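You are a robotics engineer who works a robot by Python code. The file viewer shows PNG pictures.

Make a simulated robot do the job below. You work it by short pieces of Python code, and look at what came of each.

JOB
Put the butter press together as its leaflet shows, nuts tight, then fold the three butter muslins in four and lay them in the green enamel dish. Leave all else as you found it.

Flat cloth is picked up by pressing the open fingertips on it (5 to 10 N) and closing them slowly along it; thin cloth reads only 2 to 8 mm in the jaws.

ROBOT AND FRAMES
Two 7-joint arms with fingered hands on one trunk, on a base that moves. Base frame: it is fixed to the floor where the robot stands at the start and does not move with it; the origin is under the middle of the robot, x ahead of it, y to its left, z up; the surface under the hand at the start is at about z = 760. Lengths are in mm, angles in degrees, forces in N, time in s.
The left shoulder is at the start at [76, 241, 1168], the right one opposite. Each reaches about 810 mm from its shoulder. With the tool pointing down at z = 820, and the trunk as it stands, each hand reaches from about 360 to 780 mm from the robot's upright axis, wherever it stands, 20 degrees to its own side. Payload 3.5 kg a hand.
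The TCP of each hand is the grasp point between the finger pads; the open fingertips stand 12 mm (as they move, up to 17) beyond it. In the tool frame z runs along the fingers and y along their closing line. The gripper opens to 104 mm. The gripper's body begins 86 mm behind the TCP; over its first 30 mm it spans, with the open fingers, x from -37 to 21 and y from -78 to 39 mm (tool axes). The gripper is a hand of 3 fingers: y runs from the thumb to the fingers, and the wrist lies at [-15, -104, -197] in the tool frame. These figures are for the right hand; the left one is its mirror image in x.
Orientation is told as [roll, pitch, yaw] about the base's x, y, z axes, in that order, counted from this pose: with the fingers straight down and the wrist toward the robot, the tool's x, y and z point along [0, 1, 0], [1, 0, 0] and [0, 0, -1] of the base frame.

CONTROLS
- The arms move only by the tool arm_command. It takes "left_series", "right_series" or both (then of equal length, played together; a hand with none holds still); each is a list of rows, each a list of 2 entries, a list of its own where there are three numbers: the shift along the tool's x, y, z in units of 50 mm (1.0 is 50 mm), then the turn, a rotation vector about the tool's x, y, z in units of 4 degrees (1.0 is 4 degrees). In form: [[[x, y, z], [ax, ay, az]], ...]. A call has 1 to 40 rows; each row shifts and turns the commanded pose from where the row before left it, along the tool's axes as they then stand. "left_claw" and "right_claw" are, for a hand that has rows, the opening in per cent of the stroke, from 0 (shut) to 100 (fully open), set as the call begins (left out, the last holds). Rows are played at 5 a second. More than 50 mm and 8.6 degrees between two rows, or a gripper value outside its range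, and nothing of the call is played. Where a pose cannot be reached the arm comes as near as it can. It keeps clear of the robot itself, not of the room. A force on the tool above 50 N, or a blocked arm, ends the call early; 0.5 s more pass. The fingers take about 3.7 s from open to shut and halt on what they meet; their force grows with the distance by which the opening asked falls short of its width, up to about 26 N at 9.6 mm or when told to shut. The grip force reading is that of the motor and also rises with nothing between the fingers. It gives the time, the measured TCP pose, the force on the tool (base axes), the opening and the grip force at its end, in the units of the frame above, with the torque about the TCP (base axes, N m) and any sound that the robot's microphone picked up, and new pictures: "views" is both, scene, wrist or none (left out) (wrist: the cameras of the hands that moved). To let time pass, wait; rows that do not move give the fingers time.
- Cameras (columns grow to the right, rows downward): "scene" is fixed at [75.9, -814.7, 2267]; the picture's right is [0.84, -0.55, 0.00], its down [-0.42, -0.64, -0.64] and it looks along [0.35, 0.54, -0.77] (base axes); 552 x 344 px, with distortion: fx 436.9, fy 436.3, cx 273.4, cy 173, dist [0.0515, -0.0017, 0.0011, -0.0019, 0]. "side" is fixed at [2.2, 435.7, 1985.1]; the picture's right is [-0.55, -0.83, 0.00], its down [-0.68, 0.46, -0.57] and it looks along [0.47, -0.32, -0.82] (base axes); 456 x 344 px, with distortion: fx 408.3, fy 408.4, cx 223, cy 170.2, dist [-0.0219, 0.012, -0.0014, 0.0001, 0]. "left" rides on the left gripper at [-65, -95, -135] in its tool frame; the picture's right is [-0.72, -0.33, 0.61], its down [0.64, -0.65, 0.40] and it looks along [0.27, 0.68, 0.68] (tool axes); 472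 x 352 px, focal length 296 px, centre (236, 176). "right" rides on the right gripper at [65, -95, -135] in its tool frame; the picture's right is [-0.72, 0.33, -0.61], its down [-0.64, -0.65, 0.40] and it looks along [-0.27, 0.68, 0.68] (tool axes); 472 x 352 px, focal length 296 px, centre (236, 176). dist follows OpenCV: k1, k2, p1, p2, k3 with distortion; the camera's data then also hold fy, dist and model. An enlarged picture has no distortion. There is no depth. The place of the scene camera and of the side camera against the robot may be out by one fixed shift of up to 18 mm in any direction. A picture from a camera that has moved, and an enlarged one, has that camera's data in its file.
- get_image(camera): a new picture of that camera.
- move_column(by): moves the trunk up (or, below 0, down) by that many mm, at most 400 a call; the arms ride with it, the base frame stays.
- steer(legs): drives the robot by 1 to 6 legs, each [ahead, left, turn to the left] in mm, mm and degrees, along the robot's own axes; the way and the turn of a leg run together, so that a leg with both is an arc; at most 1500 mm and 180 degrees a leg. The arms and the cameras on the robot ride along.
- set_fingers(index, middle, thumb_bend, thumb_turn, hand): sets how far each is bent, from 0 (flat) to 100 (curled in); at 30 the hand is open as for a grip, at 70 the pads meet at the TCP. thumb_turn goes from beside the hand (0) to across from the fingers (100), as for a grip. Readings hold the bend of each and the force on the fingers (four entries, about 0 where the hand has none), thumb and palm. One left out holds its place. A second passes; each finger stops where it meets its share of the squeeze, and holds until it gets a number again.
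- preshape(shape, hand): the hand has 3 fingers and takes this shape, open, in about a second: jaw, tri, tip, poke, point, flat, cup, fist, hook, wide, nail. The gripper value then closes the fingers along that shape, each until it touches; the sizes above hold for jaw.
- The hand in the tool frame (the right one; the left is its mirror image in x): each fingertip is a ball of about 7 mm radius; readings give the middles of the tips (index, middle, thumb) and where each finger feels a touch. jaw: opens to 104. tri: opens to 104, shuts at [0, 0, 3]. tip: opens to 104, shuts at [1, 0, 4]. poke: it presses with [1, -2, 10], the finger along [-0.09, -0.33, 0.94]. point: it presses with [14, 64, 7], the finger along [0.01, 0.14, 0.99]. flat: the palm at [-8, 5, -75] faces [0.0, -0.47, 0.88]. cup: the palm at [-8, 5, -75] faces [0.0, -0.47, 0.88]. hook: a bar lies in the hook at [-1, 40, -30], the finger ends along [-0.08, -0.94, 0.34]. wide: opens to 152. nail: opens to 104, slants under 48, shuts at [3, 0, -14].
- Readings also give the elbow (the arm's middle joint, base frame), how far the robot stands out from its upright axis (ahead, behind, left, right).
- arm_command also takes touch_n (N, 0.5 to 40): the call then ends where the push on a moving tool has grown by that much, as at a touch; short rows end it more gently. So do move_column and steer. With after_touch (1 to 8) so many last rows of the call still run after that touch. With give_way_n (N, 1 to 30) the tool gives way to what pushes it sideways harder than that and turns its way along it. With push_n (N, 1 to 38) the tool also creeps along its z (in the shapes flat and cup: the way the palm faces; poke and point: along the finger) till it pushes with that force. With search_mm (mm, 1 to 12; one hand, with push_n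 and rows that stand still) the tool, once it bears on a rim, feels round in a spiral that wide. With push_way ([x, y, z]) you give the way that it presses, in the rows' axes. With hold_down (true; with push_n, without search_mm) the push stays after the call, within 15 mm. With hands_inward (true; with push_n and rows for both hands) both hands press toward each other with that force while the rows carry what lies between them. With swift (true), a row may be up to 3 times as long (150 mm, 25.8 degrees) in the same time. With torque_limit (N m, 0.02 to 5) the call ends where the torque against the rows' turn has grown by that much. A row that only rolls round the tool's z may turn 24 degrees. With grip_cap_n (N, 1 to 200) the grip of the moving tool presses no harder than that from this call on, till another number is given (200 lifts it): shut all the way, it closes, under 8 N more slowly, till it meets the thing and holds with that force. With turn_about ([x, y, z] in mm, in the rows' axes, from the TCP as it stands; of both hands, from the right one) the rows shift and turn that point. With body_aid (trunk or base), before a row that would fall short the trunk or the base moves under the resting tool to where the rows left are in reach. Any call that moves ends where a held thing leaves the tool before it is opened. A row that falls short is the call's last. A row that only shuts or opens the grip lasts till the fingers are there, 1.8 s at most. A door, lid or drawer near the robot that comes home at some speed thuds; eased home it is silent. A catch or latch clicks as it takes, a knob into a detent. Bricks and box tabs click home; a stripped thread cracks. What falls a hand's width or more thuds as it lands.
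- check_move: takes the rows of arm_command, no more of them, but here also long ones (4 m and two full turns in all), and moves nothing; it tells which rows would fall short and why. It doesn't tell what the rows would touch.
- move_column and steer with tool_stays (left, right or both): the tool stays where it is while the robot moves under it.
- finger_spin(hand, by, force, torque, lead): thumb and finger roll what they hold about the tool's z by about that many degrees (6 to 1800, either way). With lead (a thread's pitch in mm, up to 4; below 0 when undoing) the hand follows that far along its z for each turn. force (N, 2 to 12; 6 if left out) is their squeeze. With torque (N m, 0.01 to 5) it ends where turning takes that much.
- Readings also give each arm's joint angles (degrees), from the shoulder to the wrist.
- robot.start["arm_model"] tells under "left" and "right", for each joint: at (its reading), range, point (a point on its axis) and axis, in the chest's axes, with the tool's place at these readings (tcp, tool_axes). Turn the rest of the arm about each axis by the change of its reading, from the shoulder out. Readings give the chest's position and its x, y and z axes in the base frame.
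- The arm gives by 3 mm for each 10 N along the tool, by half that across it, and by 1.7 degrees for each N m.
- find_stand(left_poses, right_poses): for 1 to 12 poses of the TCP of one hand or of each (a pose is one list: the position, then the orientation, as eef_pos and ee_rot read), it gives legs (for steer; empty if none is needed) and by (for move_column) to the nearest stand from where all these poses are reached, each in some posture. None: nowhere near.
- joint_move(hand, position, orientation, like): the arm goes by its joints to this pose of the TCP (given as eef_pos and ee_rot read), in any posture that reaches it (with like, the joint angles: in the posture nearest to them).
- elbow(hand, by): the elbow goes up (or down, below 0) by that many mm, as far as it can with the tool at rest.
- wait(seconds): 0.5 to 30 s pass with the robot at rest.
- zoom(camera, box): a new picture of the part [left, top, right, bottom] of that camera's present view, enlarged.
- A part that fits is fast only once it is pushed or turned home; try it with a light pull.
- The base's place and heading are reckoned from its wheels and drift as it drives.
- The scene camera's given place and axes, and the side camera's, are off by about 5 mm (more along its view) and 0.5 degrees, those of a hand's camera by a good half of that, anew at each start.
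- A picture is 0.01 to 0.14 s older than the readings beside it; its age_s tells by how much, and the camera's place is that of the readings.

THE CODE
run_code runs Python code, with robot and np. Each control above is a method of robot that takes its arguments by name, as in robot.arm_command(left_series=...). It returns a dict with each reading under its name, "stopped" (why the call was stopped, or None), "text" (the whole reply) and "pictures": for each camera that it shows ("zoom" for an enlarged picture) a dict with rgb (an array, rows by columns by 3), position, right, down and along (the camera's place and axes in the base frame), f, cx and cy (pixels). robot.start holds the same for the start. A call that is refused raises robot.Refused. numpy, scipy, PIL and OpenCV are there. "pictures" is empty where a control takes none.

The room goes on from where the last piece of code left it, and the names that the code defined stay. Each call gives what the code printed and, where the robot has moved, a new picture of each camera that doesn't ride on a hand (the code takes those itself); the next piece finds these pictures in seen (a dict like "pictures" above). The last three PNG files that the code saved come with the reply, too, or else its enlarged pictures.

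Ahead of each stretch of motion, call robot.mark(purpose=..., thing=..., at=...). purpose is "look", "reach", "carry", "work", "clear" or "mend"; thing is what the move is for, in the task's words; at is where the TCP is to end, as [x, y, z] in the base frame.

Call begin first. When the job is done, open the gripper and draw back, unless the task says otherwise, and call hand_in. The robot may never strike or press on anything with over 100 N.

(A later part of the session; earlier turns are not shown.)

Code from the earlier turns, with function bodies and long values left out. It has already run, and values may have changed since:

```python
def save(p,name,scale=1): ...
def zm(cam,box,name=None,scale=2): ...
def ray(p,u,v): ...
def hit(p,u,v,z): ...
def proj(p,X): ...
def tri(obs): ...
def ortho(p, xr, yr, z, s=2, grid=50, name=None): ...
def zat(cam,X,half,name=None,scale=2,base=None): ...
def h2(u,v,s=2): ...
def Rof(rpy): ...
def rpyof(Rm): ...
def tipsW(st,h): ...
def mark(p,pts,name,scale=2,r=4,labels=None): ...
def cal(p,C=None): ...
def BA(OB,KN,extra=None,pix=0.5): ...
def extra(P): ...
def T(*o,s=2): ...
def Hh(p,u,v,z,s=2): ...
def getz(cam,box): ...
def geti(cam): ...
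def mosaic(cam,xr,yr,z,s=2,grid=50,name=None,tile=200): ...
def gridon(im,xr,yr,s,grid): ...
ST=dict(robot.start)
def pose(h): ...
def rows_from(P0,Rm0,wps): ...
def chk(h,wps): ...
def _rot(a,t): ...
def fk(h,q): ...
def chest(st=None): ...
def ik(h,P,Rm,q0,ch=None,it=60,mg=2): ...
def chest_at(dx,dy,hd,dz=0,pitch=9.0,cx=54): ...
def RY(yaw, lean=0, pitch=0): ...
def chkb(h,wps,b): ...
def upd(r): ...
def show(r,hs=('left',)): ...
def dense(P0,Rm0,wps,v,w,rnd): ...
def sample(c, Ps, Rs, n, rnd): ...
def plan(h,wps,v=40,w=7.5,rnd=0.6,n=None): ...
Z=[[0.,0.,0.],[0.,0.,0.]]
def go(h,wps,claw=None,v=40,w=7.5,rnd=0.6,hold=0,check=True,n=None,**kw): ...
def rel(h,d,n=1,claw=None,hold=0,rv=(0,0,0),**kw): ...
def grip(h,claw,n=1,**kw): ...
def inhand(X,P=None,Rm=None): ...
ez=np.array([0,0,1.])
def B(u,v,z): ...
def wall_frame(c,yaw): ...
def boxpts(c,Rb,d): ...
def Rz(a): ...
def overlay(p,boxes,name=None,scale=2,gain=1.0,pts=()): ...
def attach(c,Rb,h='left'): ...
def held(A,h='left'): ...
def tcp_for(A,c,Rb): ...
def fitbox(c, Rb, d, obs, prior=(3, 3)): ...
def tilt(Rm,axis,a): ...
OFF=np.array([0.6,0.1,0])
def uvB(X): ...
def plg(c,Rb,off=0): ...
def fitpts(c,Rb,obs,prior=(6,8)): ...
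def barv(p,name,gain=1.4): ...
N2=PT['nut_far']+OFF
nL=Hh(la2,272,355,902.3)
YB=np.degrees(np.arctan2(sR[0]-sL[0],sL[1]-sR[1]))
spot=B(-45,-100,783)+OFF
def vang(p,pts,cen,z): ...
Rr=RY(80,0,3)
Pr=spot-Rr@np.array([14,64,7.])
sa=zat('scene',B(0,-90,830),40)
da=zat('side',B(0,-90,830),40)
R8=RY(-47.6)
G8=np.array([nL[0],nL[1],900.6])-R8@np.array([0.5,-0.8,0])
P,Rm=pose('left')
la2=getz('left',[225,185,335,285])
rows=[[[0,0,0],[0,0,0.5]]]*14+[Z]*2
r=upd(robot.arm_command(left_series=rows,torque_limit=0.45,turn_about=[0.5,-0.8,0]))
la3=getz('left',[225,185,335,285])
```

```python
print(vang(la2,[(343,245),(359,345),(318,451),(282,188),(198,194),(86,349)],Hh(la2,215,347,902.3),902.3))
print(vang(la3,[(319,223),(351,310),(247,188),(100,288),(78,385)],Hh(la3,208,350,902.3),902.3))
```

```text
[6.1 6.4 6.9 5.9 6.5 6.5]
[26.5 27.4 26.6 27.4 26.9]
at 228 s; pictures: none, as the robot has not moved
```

```python
rows=[[[0,0,0],[0,0,0.5]]]*12+[Z]*2
r=upd(robot.arm_command(left_series=rows,torque_limit=0.35,turn_about=[0.5,-0.8,0])); show(r)
la3=getz('left',[225,185,335,285]); overlay(la3,[],'a.png',gain=1.4,pts=[nL]); print(ST['right_ft_force'])
```

```text
t 230.9 stopped: None
left pos [347.0, 248.1, 900.6] rot [0.1, -0.2, -99.1] F [-1.0, 1.8, 1.3] T [0.08, -0.04, 0.32] gap 18.5 gf 25.8 tips [[-0.3, 15.8, 4.2], [9.1, -1.4, -58.3], [-0.6, -18.9, 3.1]] ff [25.5, 0.0, 0.0, 0.1, 27.9, 0.0] q [86.1, 60.8, -88.4, 111.9, 111.5, -60.3, -57.6]
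left_mean force: [-0.31, 1.33, 0.67] | left_touch: [[-0.3, 11.9, 3.5], -, [-1.2, -13.8, 3.7]] | right_mean force: [-0.44, -1.09, 15.94] | right_still pressing with: 16 | right_touch: [[16.2, 65.8, 4.7], -, -] | left joints allow a turn about the tool's z of: [150.0, -180.0]
[-0.6, -0.2, 14.9]
at 231 s; pictures: scene, side, a.png
```

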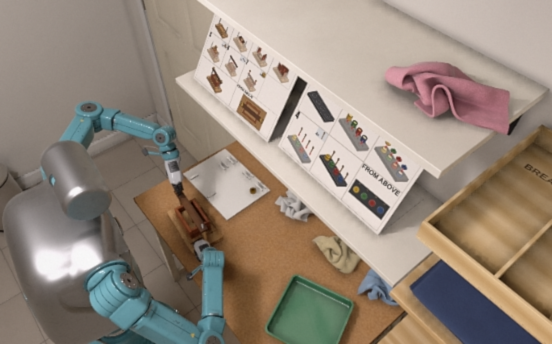

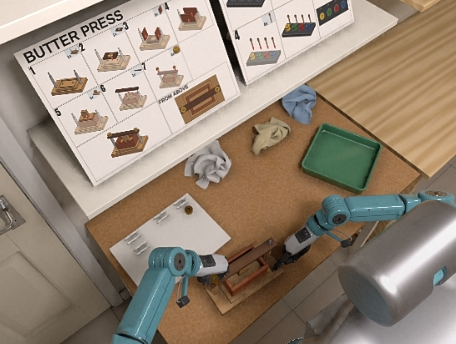

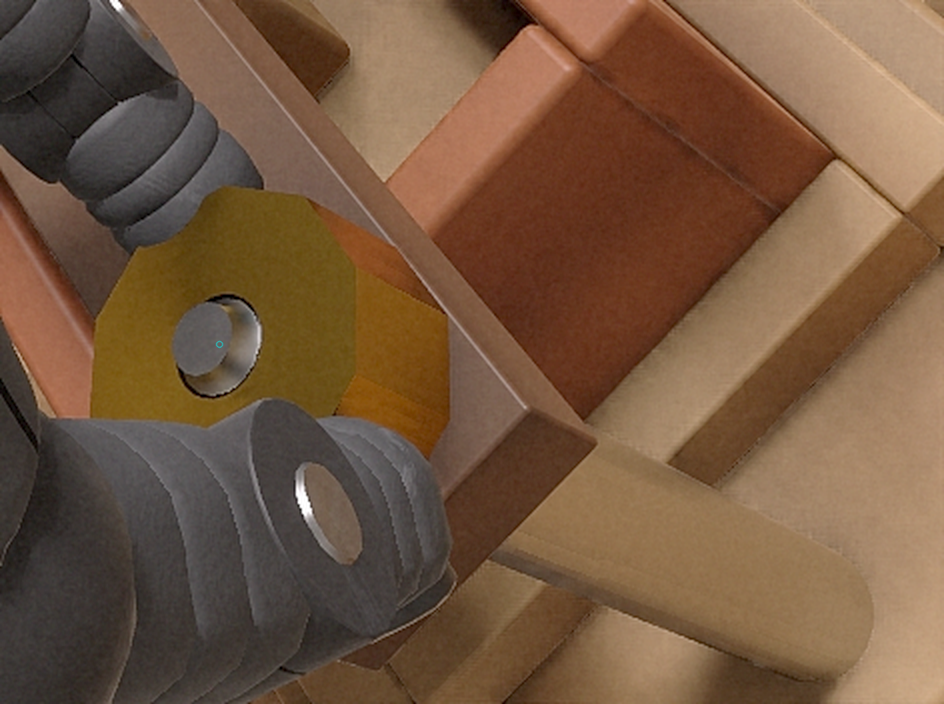

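```python
print(vang(la3,[(304,196),(355,267),(356,373),(219,186),(97,320)],Hh(la3,220,346,902.3),902.3), Hh(la3,220,346,902.3),Hh(la3,201,339,904.5))
rr=getz('right',[0,0,472,352]); save(rr,'b.png',2)
```

```text
[18.1 17.8 17.5 20.3 17. ] [347.6 248.9 902.3] [347.8 248.7 904.5]
at 231 s; pictures: b.png
```

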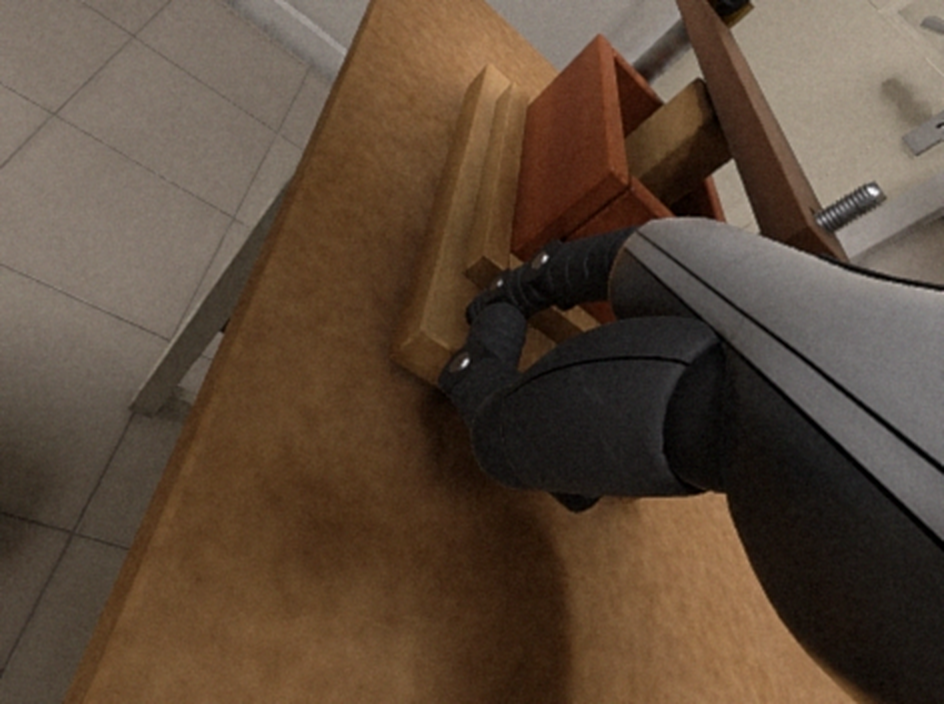

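```python
rows=[[[0,0,0],[0,0,0.4]]]*12+[Z]*2
r=upd(robot.arm_command(left_series=rows,torque_limit=0.2,turn_about=[0.5,-0.8,0])); show(r)
la3=getz('left',[225,185,335,285]); overlay(la3,[],'a.png',gain=1.4,pts=[nL]); print(ST['right_ft_force'])
```

```text
t 234.4 stopped: stopped in row 12 (left hand): the held thing left the tool; the commanded pose is now the measured one
left pos [350.2, 258.6, 901.6] rot [0.3, 0.4, -117.8] F [3.3, 12.3, 0.8] T [0.02, -0.02, 0.09] gap 5.4 gf 25.9 tips [[-6.4, -15.0, -7.1], [9.1, -1.4, -58.3], [6.5, -6.9, -0.2]] ff [0.0, 0.1, 0.1, 0.0, 23.0, 0.1] q [85.8, 55.5, -86.2, 104.0, 116.5, -73.5, -76.1]
left_touch: [-, -, [3.4, -5.8, -2.9]] | right_still pressing with: 16 | right_touch: [[15.7, 64.2, 6.3], -, -] | left joints allow a turn about the tool's z of: [130.0, -200.0] | stopped in row 12 (left hand): the held thing left the tool; the commanded pose is now the measured one
[-1.2, -3.3, 17.7]
at 234 s; pictures: scene, side, a.png
```

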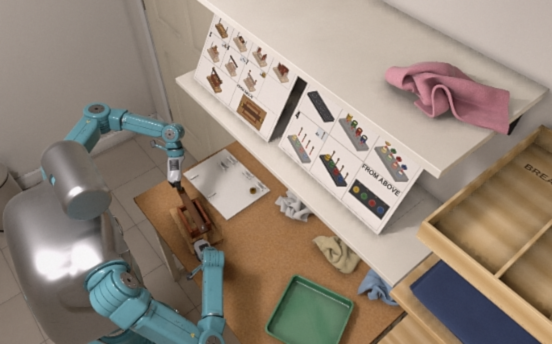

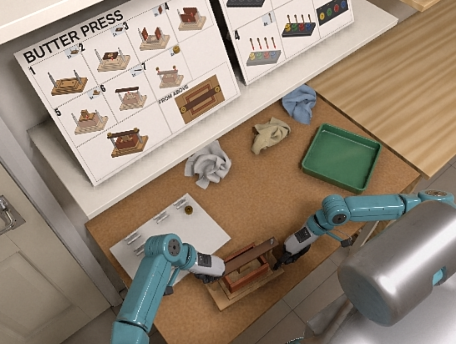

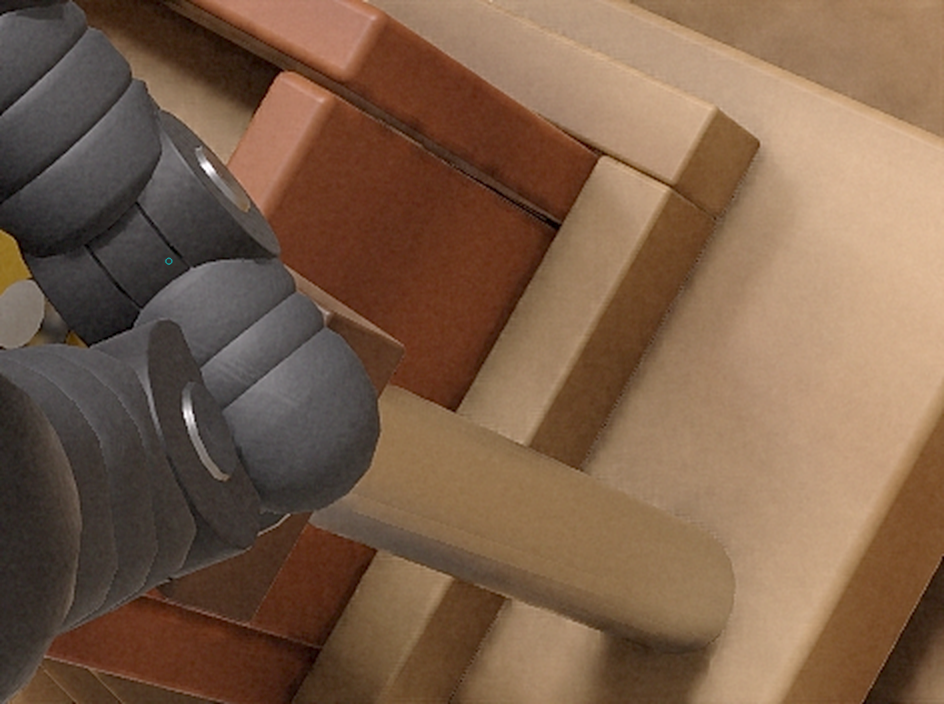

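```python
P,Rm=pose('left'); st_=Hh(la3,18,313,904.5); print('stud',st_,Rm.T@(st_-P))
d=Rm@np.array([-4,-5,0.])
robot.mark(purpose='mend',thing='first nut of the butter press',at=(P+d+28*ez).tolist())
rows=rows_from(P,Rm,[(P+d*.6,Rm),(P+d+1*ez,Rm),(P+d+6*ez,Rm),(P+d+15*ez,Rm),(P+d+24*ez,Rm),(P+d+28*ez,Rm)])
r=upd(robot.arm_command(left_series=rows,left_claw=38)); show(r)
la3=getz('left',[190,170,400,340]); overlay(la3,[],'a.png',gain=1.4); print(ST['right_ft_force'])
da=zat('side',B(0,0,840),48); da['cam']='side'; save(da,'b.png',2)
sa=zat('scene',B(0,20,850),46); sa['cam']='scene'; overlay(sa,[],'c.png',gain=1.3);
```

```text
stud [358.3 238.  904.5] [16.8 14.5 -2.9]
t 236.2 stopped: None
left pos [348.3, 260.4, 930.2] rot [0.3, 0.2, -118.0] F [0.1, -0.4, -0.3] T [0.05, 0.0, -0.07] gap 38.2 gf 0.0 tips [[0.3, 27.4, 4.4], [9.2, -2.9, -46.8], [-0.5, -28.3, 4.0]] ff [0.0, 0.0, 0.0, 0.0, 0.1, 0.1] q [88.0, 56.5, -84.0, 105.3, 118.6, -76.5, -74.3]
right_still pressing with: 16 | right_touch: [[15.9, 66.3, 4.4], -, -] | left joints allow a turn about the tool's z of: [130.0, -100.0]
[-0.1, -0.9, 14.4]
at 236 s; pictures: scene, side, a.png, b.png, c.png
```

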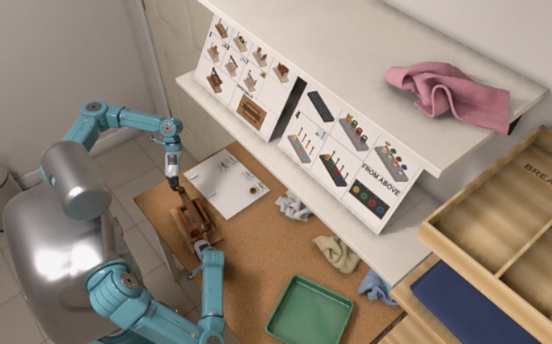

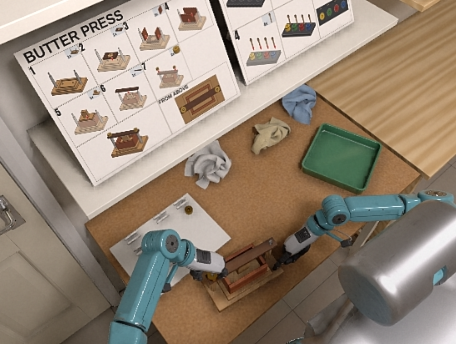

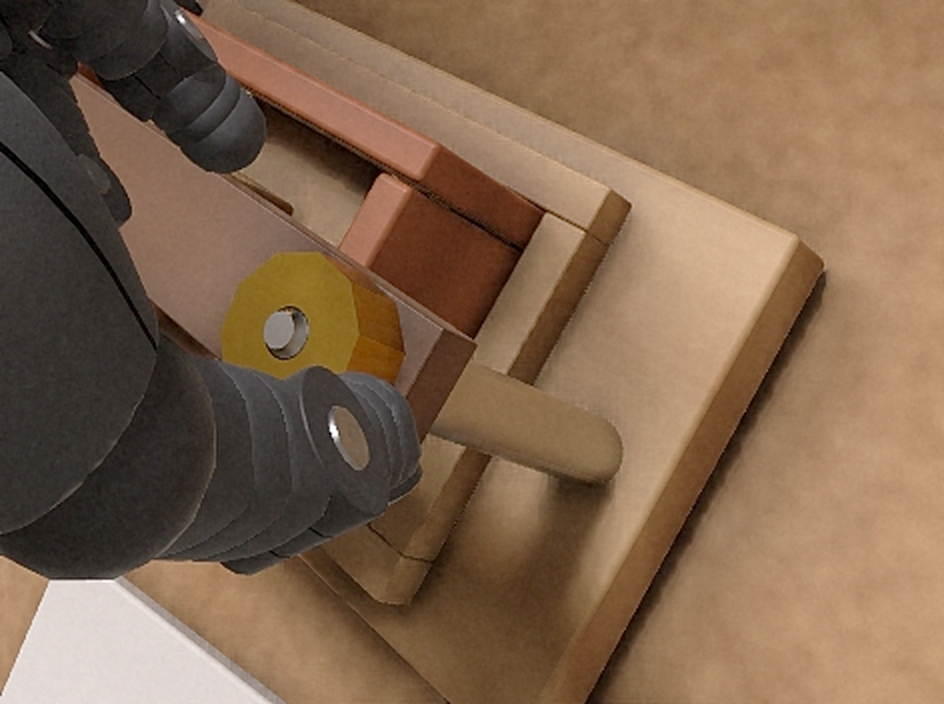

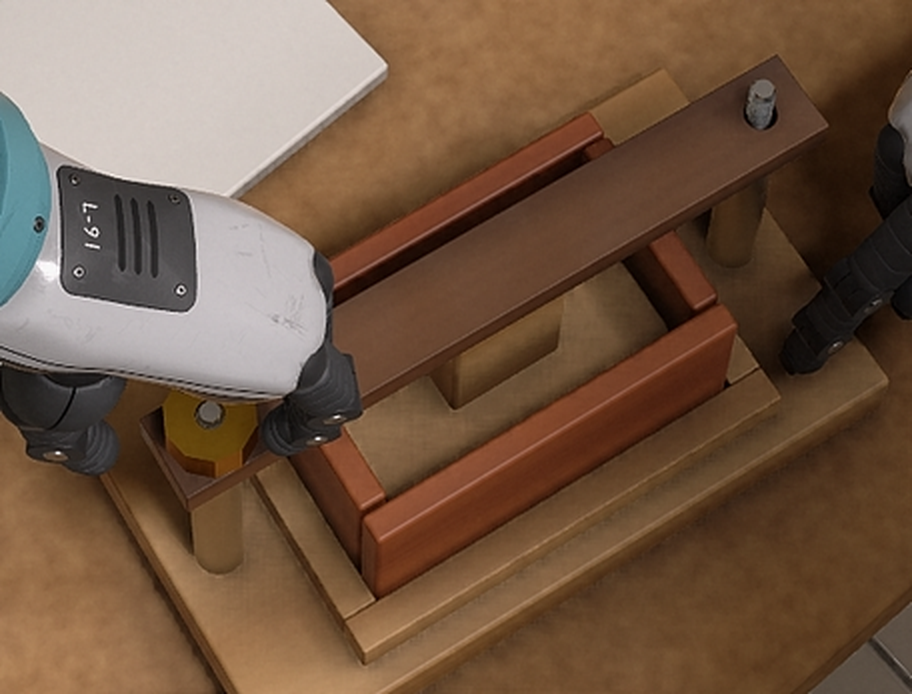

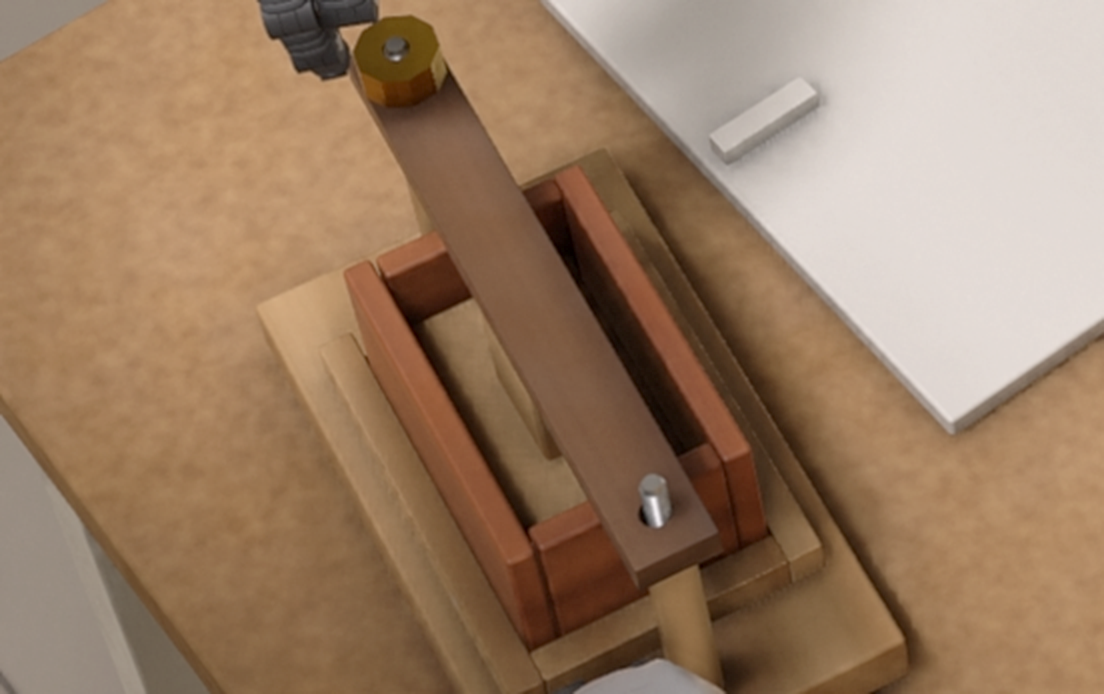

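```python
sR=T((da,762,89),(sa,653,483))[0]+OFF; sL=T((da,209,412),(sa,396,45),(la3,279,329))[0]; print(sR,sL,np.linalg.norm(sR-sL))
YB0=YB; YB=np.degrees(np.arctan2(sR[0]-sL[0],sL[1]-sR[1])); CB=(sR+sL)/2*[1,1,0]-OFF; ub=np.array([np.cos(np.radians(YB)),np.sin(np.radians(YB)),0]); vb=np.array([-ub[1],ub[0],0]); print(YB0,YB,CB)
l4_=getz('left',[230,220,295,275]); overlay(l4_,[],'a.png',gain=1.3)
print(vang(la3,[(321,252),(352,281),(360,332),(277,252),(239,282),(221,329)],Hh(la3,287,332,902.3),902.3))
```

```text
[351.8  53.6 904.3] [359.3 246.9 904.1] 193.42080879855922
1.1989327800261218 -2.210355603430591 [355.  150.2   0. ]
[6.6 8.2 9.4 8.4 8.8 7.3]
at 236 s; pictures: a.png
```

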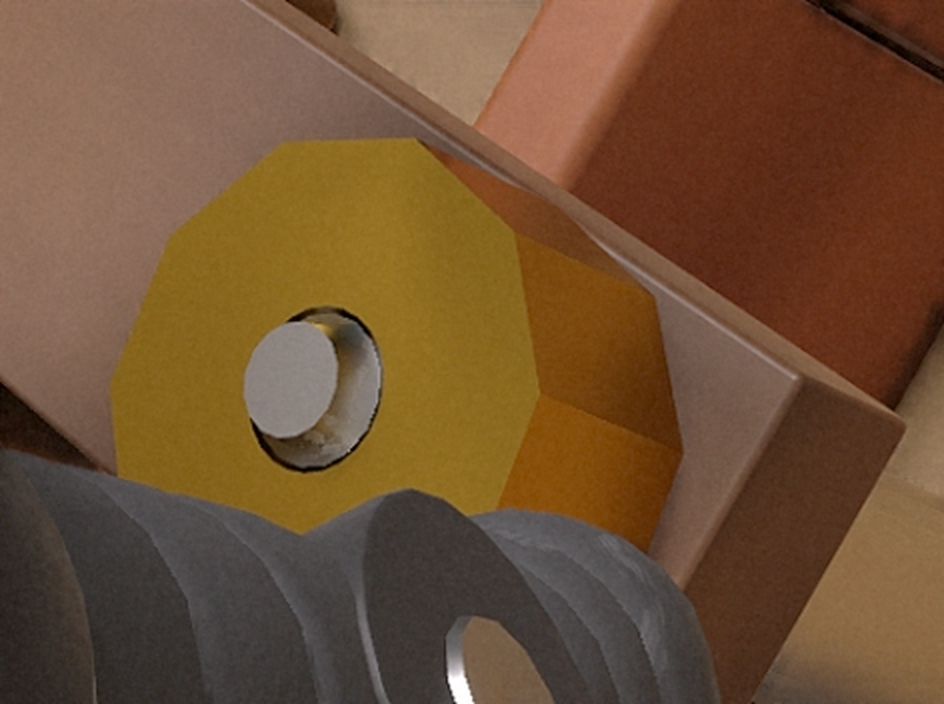

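```python
Rn2=RY(-16); G9=np.array([N2[0],N2[1],781.8])-Rn2@np.array([0.3,-0.7,0])
robot.mark(purpose='reach',thing='second nut of the butter press',at=G9.tolist())
r=go('left',[([430,245,925],RY(-90)),(G9+[-25,8,70],RY(-22)),(G9+28*ez,Rn2)],claw=36,v=[35,35,20],w=8)
lb=getz('left',[200,130,370,290]); overlay(lb,[],'a.png',pts=[N2])
```

```text
t 240.7 stopped: None
left pos [634.1, 170.1, 808.3] rot [0.0, 0.3, -16.0] F [-0.3, 0.2, 0.4] T [-0.02, -0.04, -0.02] gap 37.1 gf 0.1 tips [[0.5, 25.7, 3.9], [9.2, -2.9, -46.8], [0.2, -27.2, 2.9]] ff [0.0, 0.0, 0.0, 0.0, 0.1, 0.0] q [84.5, 13.5, -98.4, 47.2, 69.1, -38.4, 30.2]
right_still pressing with: 16 | right_touch: [[15.3, 66.0, 4.7], -, -] | left joints allow a turn about the tool's z of: [10.0, -50.0]
at 241 s; pictures: scene, side, a.png
```

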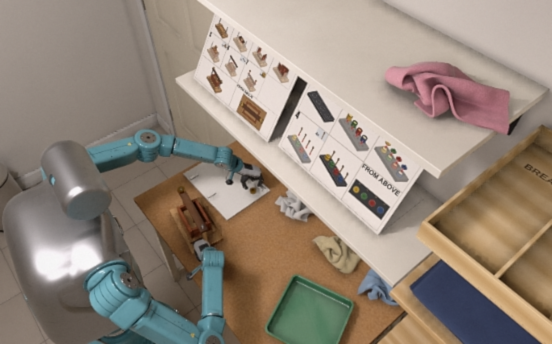

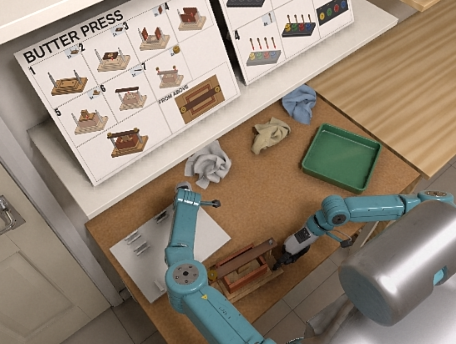

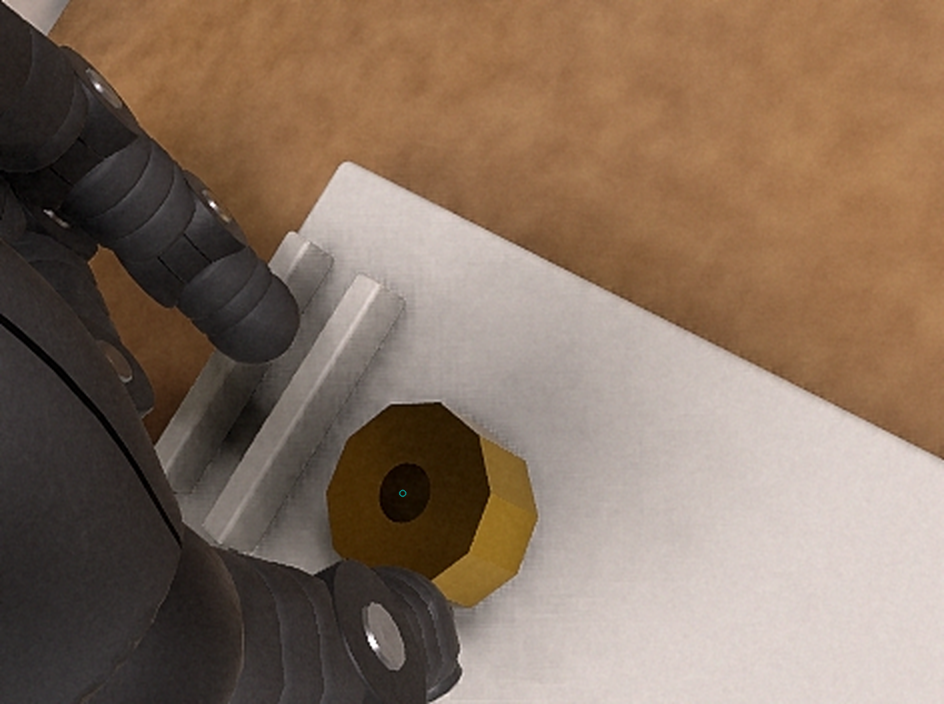

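```python
N2=Hh(lb,405,492,784.2); ra,rb=Hh(lb,380,286,777.5),Hh(lb,220,543,777.5); print(N2,ra,rb)
G9=np.array([N2[0],N2[1],782.0])-Rn2@np.array([0.0,0.0,0])
tip=G9+Rn2@np.array([0.3,22.6,3.9]); e=(rb-ra)/np.linalg.norm(rb-ra); print('tip to rib',np.linalg.norm(np.cross(tip-ra,e)))
r=go('left',[(G9,Rn2)],claw=31,v=9,rnd=.4)
r=grip('left',0,n=3,grip_cap_n=10)
lg=getz('left',[225,185,335,285]); overlay(lg,[],'b.png',pts=[N2],gain=1.4)
```

```text
[633.2 168.5 784.2] [666.2 148.9 777.5] [659.6 198.1 777.5]
tip to rib 9.271138976557726
t 242.1 stopped: None
left pos [633.2, 167.7, 781.8] rot [-0.2, -0.2, -16.0] F [-0.2, -0.3, 0.4] T [0.08, -0.01, 0.03] gap 33.1 gf 0.1 tips [[-1.3, 23.1, 3.7], [8.8, -3.9, -47.4], [0.1, -24.2, 3.7]] ff [0.0, 0.1, 0.0, 0.0, 0.1, 0.0] q [81.3, 11.3, -97.9, 42.7, 68.3, -35.1, 28.8]
right_still pressing with: 16 | right_touch: [[16.3, 65.0, 5.5], -, -] | left joints allow a turn about the tool's z of: [0.0, -50.0]
t 243.8 stopped: None
left pos [633.2, 167.8, 781.8] rot [-0.2, -0.2, -15.9] F [-0.2, -0.2, 0.3] T [0.07, -0.01, 0.02] gap 23.8 gf 8.9 tips [[-1.2, 18.7, 3.9], [8.3, -2.8, -56.2], [0.4, -16.7, 2.6]] ff [7.7, 0.0, 0.0, 0.0, 7.6, 0.1] q [81.3, 11.3, -98.0, 42.8, 68.3, -35.1, 28.9]
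left_mean force: [-0.36, -0.5, 0.4] | left_touch: [[1.2, 14.6, 4.1], -, [1.0, -12.1, 3.1]] | right_mean force: [0.65, 0.61, 15.81] | right_still pressing with: 16 | right_touch: [[15.9, 65.7, 4.9], -, -] | left joints allow a turn about the tool's z of: [0.0, -50.0]
at 244 s; pictures: scene, side, b.png
```

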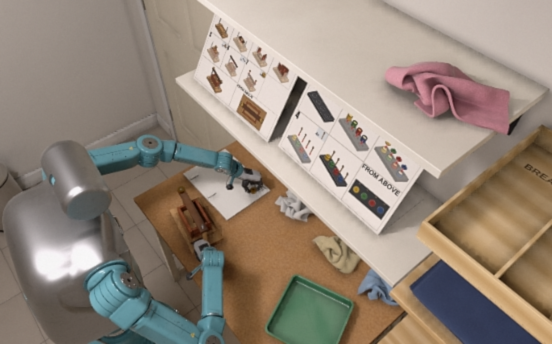

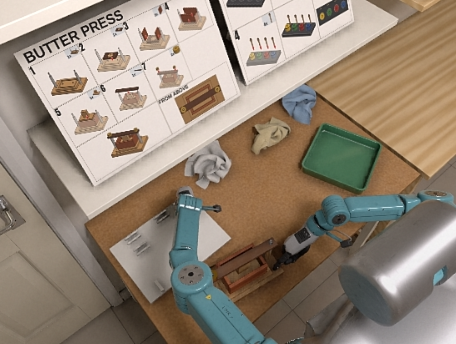

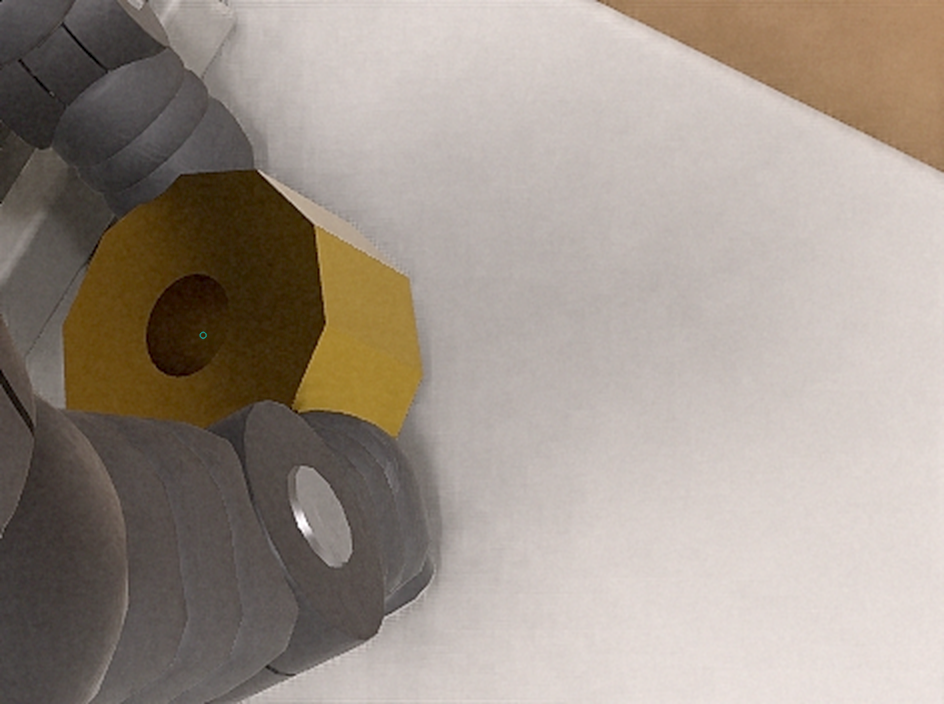

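```python
N2=Hh(lg,188,326,784.2); A=attach(N2,np.eye(3)); print(A[0])
sR3=np.array([sR[0],sR[1],904.5])
Pt,Rt=tcp_for(A,sR3+(13.7+6)*ez,Rz(-14))
robot.mark(purpose='carry',thing='second nut of the butter press',at=(Pt-17*ez).tolist())
P,Rm=pose('left')
r=go('left',[(P+[0,0,20],Rm),(P+[-70,-20,130],RY(-22)),(Pt+[70,20,14],Rt),(Pt,Rt)],v=[15,40,40,22],rnd=.5)
c,Rb=held(A); print(c,ST['left_elbow'])
la=getz('left',[225,185,335,285]); overlay(la,[],'a.png',pts=[c,sR3,sR3-16*ez],gain=1.5)
sa=zat('scene',c-10*ez,16); sa['cam']='scene'; overlay(sa,[],'c.png',pts=[c-OFF,sR3-OFF,sR3-16*ez-OFF],gain=1.4);
```

```text
[ 1.6  1.5 -2.4]
t 247.3 stopped: None
left pos [349.7, 52.8, 921.2] rot [0.2, -0.1, -30.0] F [0.3, -0.2, -1.1] T [0.0, 0.02, -0.02] gap 23.0 gf 10.0 tips [[0.8, 19.1, 4.2], [9.2, -2.1, -59.5], [0.4, -16.7, 2.6]] ff [8.0, 0.0, 0.1, 0.0, 7.9, 0.0] q [97.3, 23.3, -99.7, 126.6, 45.6, -74.5, 81.4]
left_touch: [[1.5, 14.1, 3.4], -, [1.7, -12.0, 2.8]] | right_still pressing with: 16 | right_touch: [[15.7, 65.4, 5.1], -, -] | left joints allow a turn about the tool's z of: [230.0, -100.0]
[351.7  53.4 923.6] [305.0, 392.0, 1157.0]
at 247 s; pictures: scene, side, a.png, c.png
```

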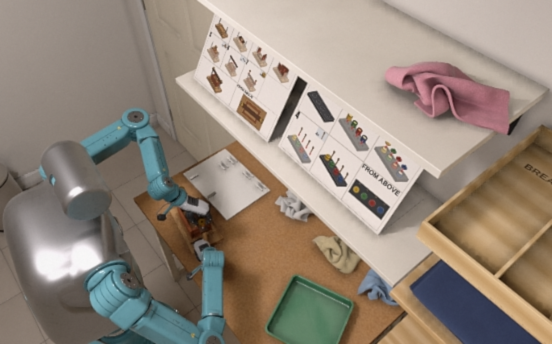

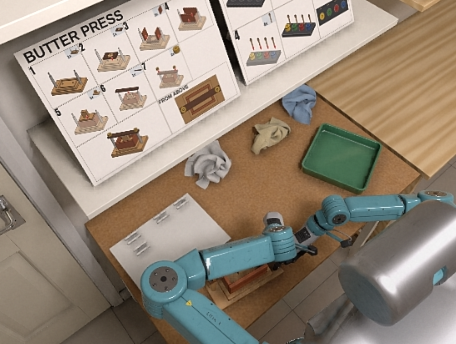

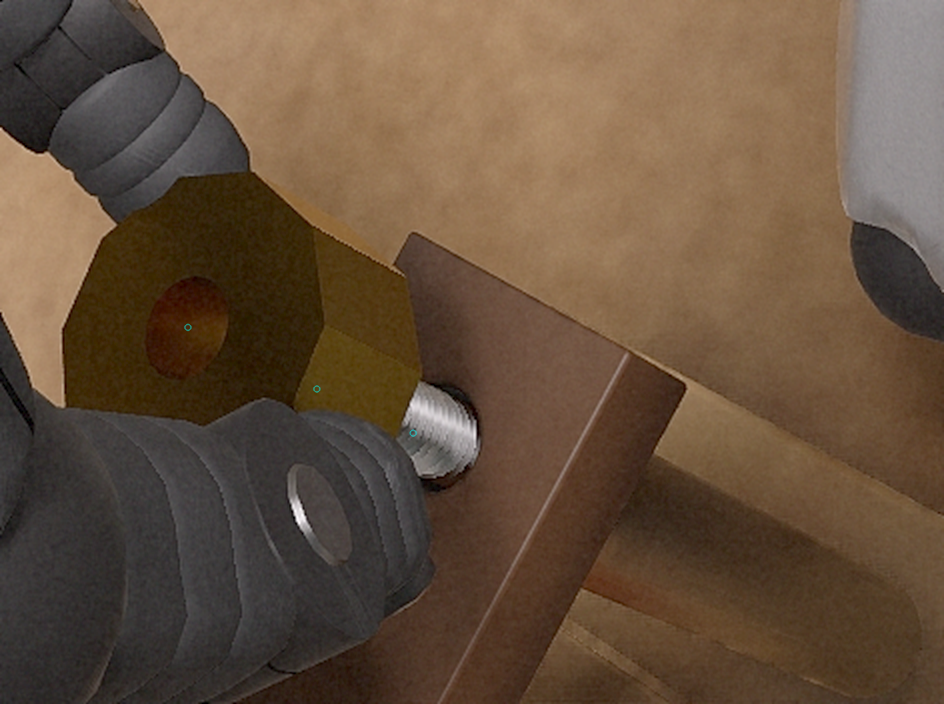

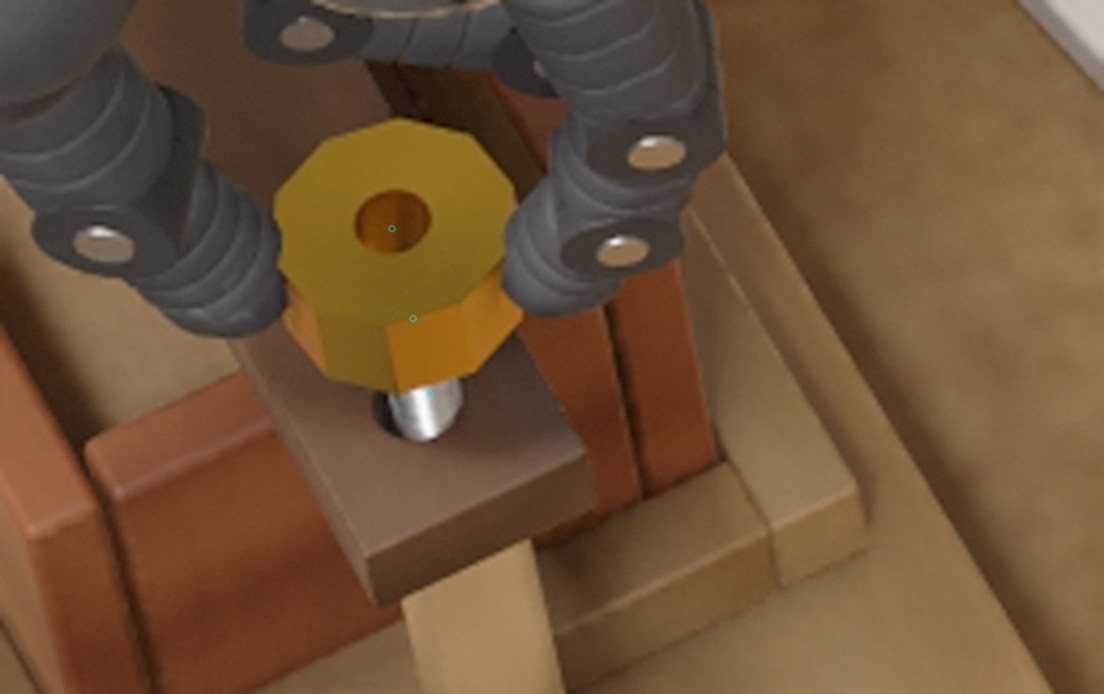

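```python
nh=T((la,187,328),(sa,393,221)); sb=T((la,433,428),(sa,427,408)); print(nh,sb)
d=(sb[0]-nh[0])*[1,1,0]; print(d)
A=attach(nh[0],Rb); P,Rm=pose('left'); Pn=P+d
rows=rows_from(P,Rm,[(Pn-k*ez,Rm) for k in (1.5,3,5,7,10,13,15,17,19,21)])
r=upd(robot.arm_command(left_series=rows,touch_n=3)); show(r)
c,Rb=held(A); print(c,'nut bottom',c[2]-13.7)
la=getz('left',[225,185,335,285]); overlay(la,[],'a.png',pts=[c],gain=1.5)
sa=zat('scene',c-10*ez,16); sa['cam']='scene'; overlay(sa,[],'c.png',pts=[c-OFF],gain=1.4);
```

```text
(array([351.5,  53.6, 924. ]), array([0.2, 0.2])) (array([350.3,  52.3, 888.1]), array([0.1, 0.1]))
[-1.3 -1.3 -0. ]
t 249.8 stopped: stopped in row 10 (left hand): the force on the tool changed by as much as was asked; the commanded pose now lies on the row's line, as far along as the tool got
left pos [348.2, 51.6, 905.0] rot [0.2, -0.1, -30.0] F [2.0, 0.8, 0.9] T [0.06, 0.06, 0.0] gap 20.2 gf 10.0 tips [[0.8, 19.1, 4.2], [9.2, -2.1, -59.5], [-1.4, -17.6, 3.1]] ff [8.6, 0.0, 0.0, 0.0, 8.1, 0.1] q [95.1, 22.9, -101.1, 126.0, 42.5, -74.2, 82.0]
left_touch: [[1.5, 14.8, 4.1], -, [0.9, -12.8, 3.5]] | right_still pressing with: 16 | right_touch: [[15.8, 65.4, 4.5], -, -] | left joints allow a turn about the tool's z of: [230.0, -100.0] | stopped in row 10 (left hand): the force on the tool changed by as much as was asked; the commanded pose now lies on the row's line, as far along as the tool got
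[350.   52.4 907.8] nut bottom 894.1142087653052
at 250 s; pictures: scene, side, a.png, c.png
```

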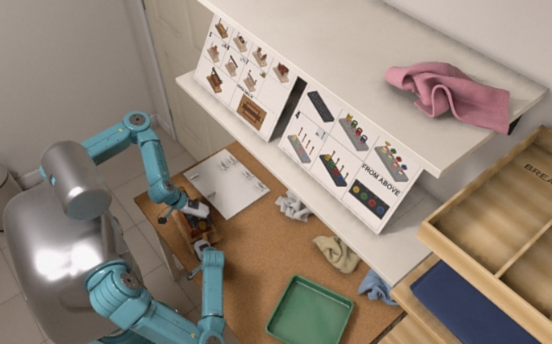

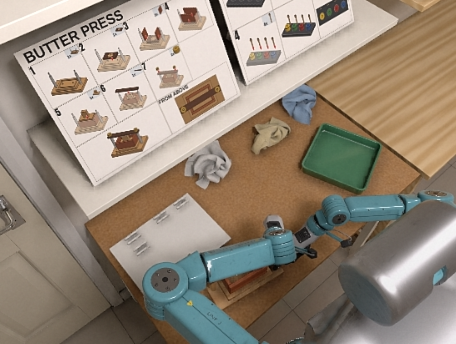

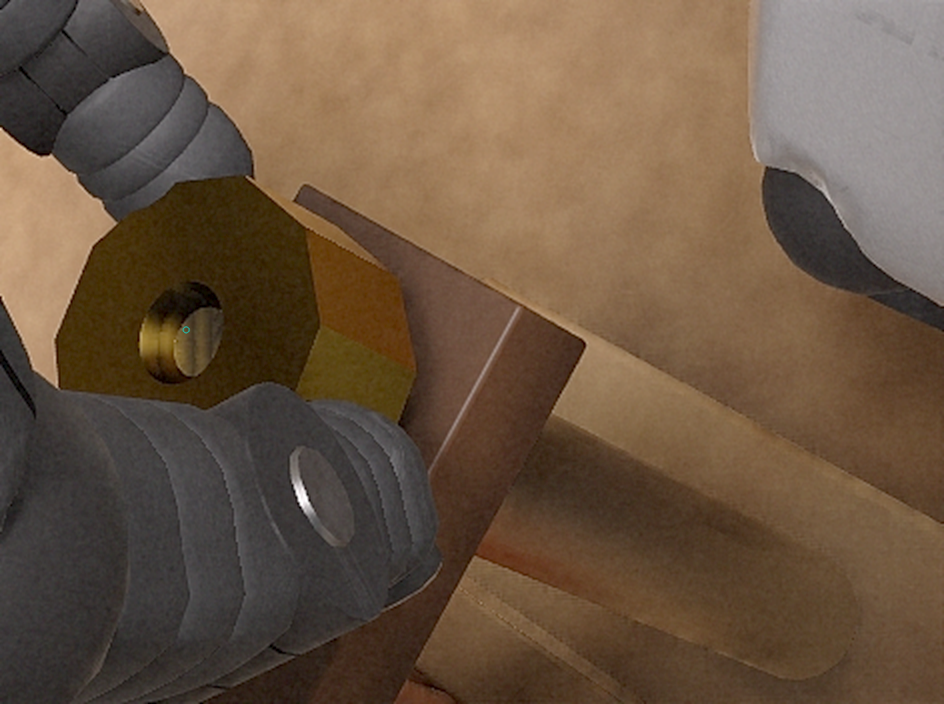

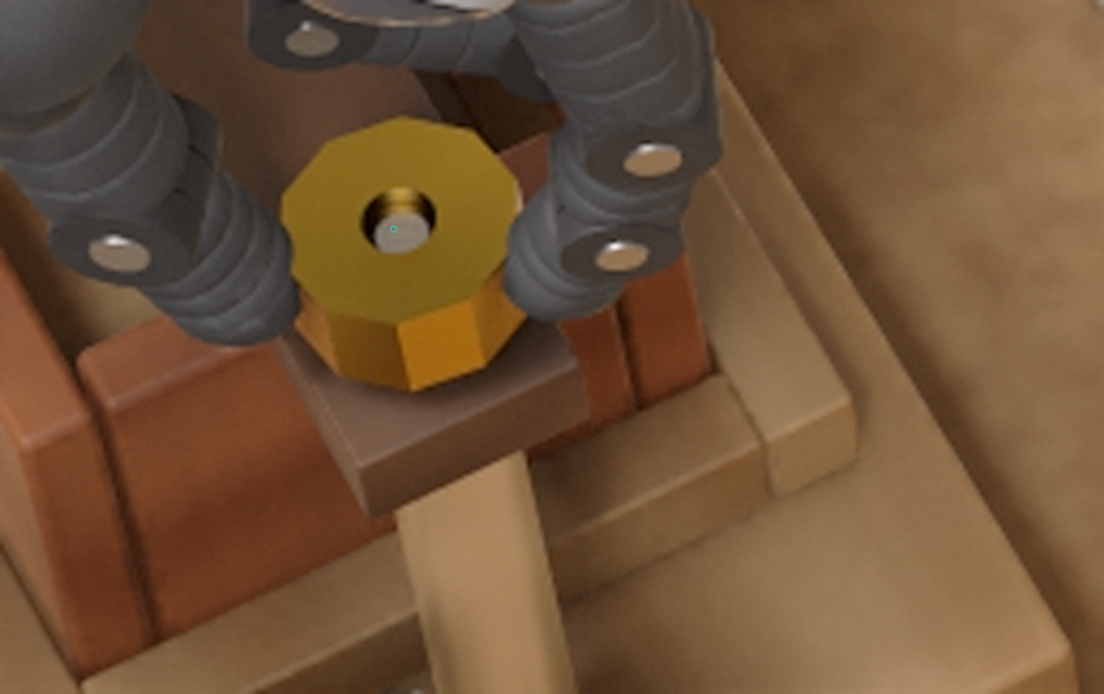

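```python
P,Rm=pose('left')
robot.mark(purpose='work',thing='second nut of the butter press',at=(P-4.5*ez).tolist())
r=upd(robot.arm_command(left_series=[[[1.3/50,0.8/50,0.4/50],[0,0,0]],Z])); show(r)
r=upd(robot.finger_spin(hand='left',by=960,force=6,torque=0.06,lead=1.5)); show(r)
la=getz('left',[225,185,335,285]); overlay(la,[],'a.png',gain=1.5)
sa=zat('scene',c-10*ez,16); sa['cam']='scene'; overlay(sa,[],'c.png',pts=[c-OFF],gain=1.4);
```

```text
t 250.6 stopped: None
left pos [349.7, 52.1, 904.9] rot [0.1, -0.1, -30.1] F [-1.1, -0.3, 1.9] T [0.05, 0.02, 0.02] gap 19.8 gf 9.7 tips [[0.8, 19.1, 4.2], [9.2, -2.1, -59.5], [-1.4, -17.6, 3.1]] ff [8.5, 0.0, 0.0, 0.0, 9.6, 0.1] q [95.0, 23.0, -101.0, 125.8, 42.7, -73.9, 81.7]
left_touch: [[0.7, 14.2, 3.6], -, [-0.3, -12.1, 3.3]] | right_still pressing with: 16 | right_touch: [[15.0, 64.9, 4.6], -, -] | left joints allow a turn about the tool's z of: [230.0, -100.0]
t 304.0 stopped: None
left pos [350.0, 52.2, 900.0] rot [0.1, -0.1, -30.1] F [-0.9, 0.0, 0.0] T [0.03, -0.13, 0.03] gap 28.4 gf 0.1 tips [[0.0, 22.6, 3.6], [7.2, -2.5, -50.6], [-1.8, -21.4, 3.0]] ff [0.1, 0.0, 0.0, 0.0, 0.0, 0.0] q [94.4, 23.0, -101.4, 125.5, 41.8, -73.7, 81.7]
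right_still pressing with: 16 | right_touch: [[16.4, 65.0, 5.0], -, -] | fingers rolled: 961.0 | strokes: 27
at 304 s; pictures: scene, side, a.png, c.png
```

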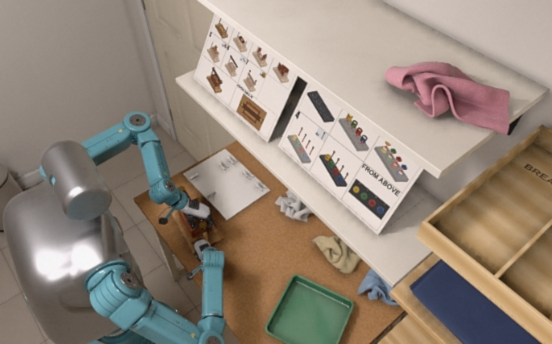

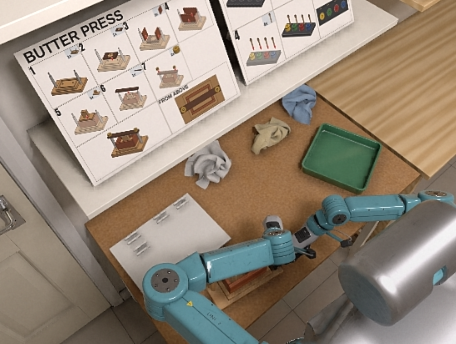

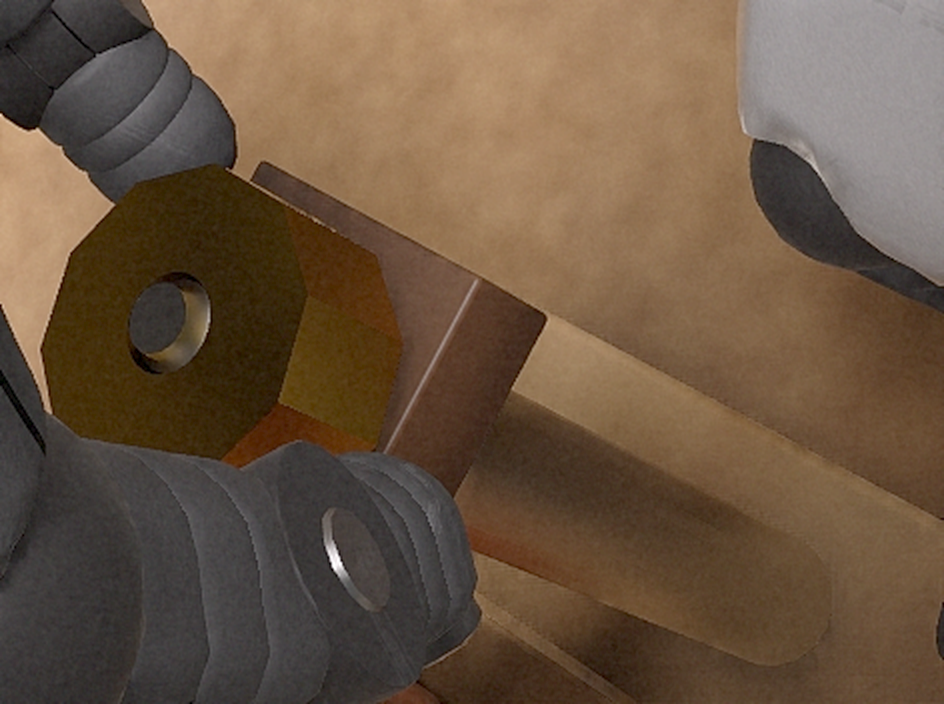

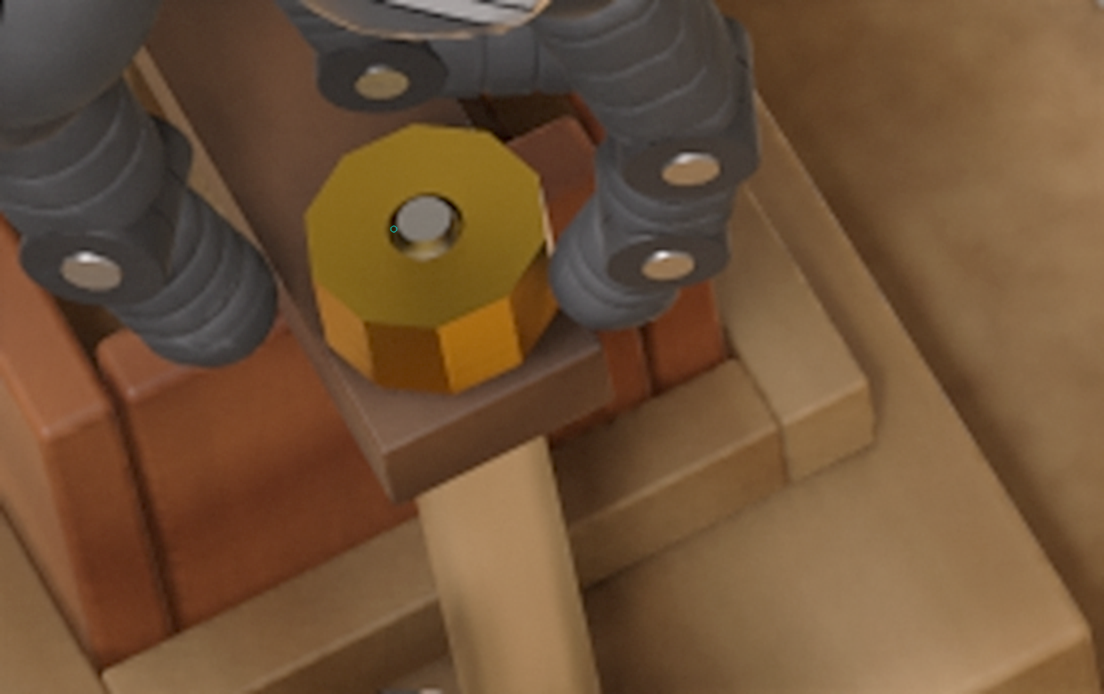

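```python
nR=T((la,170,322),(sa,426,226)); tR=T((la,158,316),(sa,424,216)); print(nR,tR)
P,Rm=pose('left'); G=np.array([nR[0][0],nR[0][1],900.6])-Rm@np.array([0.3,0,0])
r=go('left',[(G,Rm)],v=3,rnd=0,hold=1)
r=upd(robot.finger_spin(hand='left',by=170,force=7,torque=0.06)); show(r)
la=getz('left',[225,185,335,285]); overlay(la,[],'a.png',gain=1.5)
sa=zat('scene',c-10*ez,16); sa['cam']='scene'; overlay(sa,[],'c.png',pts=[c-OFF],gain=1.4);
```

```text
(array([353.5,  53.2, 903.4]), array([0.2, 0.2])) (array([353.5,  53.3, 905.2]), array([0.3, 0.3]))
t 304.9 stopped: None
left pos [353.7, 53.1, 900.5] rot [0.1, -0.1, -30.1] F [-0.1, -0.1, -0.7] T [0.0, -0.07, 0.0] gap 28.1 gf 0.0 tips [[0.0, 22.6, 3.6], [8.0, -3.6, -47.7], [-0.5, -23.1, 3.5]] ff [0.0, 0.0, 0.0, 0.0, 0.0, 0.0] q [94.5, 23.3, -101.3, 125.0, 42.2, -73.1, 81.1]
right_still pressing with: 16 | right_touch: [[16.0, 66.4, 4.6], -, -] | left joints allow a turn about the tool's z of: [220.0, -100.0]
t 317.6 stopped: the twist at the wrist rose to the torque asked for
left pos [353.6, 53.1, 900.5] rot [0.1, -0.1, -30.1] F [-0.4, 0.0, -0.3] T [0.0, -0.09, 0.0] gap 30.2 gf 0.1 tips [[-2.8, 23.5, 4.4], [8.3, -4.1, -50.9], [2.8, -23.3, 3.6]] ff [0.1, 0.0, 0.0, 0.0, 0.0, 0.1] q [94.5, 23.3, -101.3, 125.0, 42.1, -73.1, 81.1]
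left_mean force: [0.47, -0.38, -0.34] | right_mean force: [3.31, 0.01, 16.57] | right_still pressing with: 16 | right_touch: [[15.9, 66.1, 5.0], -, -] | fingers rolled: 161.0 | strokes: 5
at 318 s; pictures: scene, side, a.png, c.png
```

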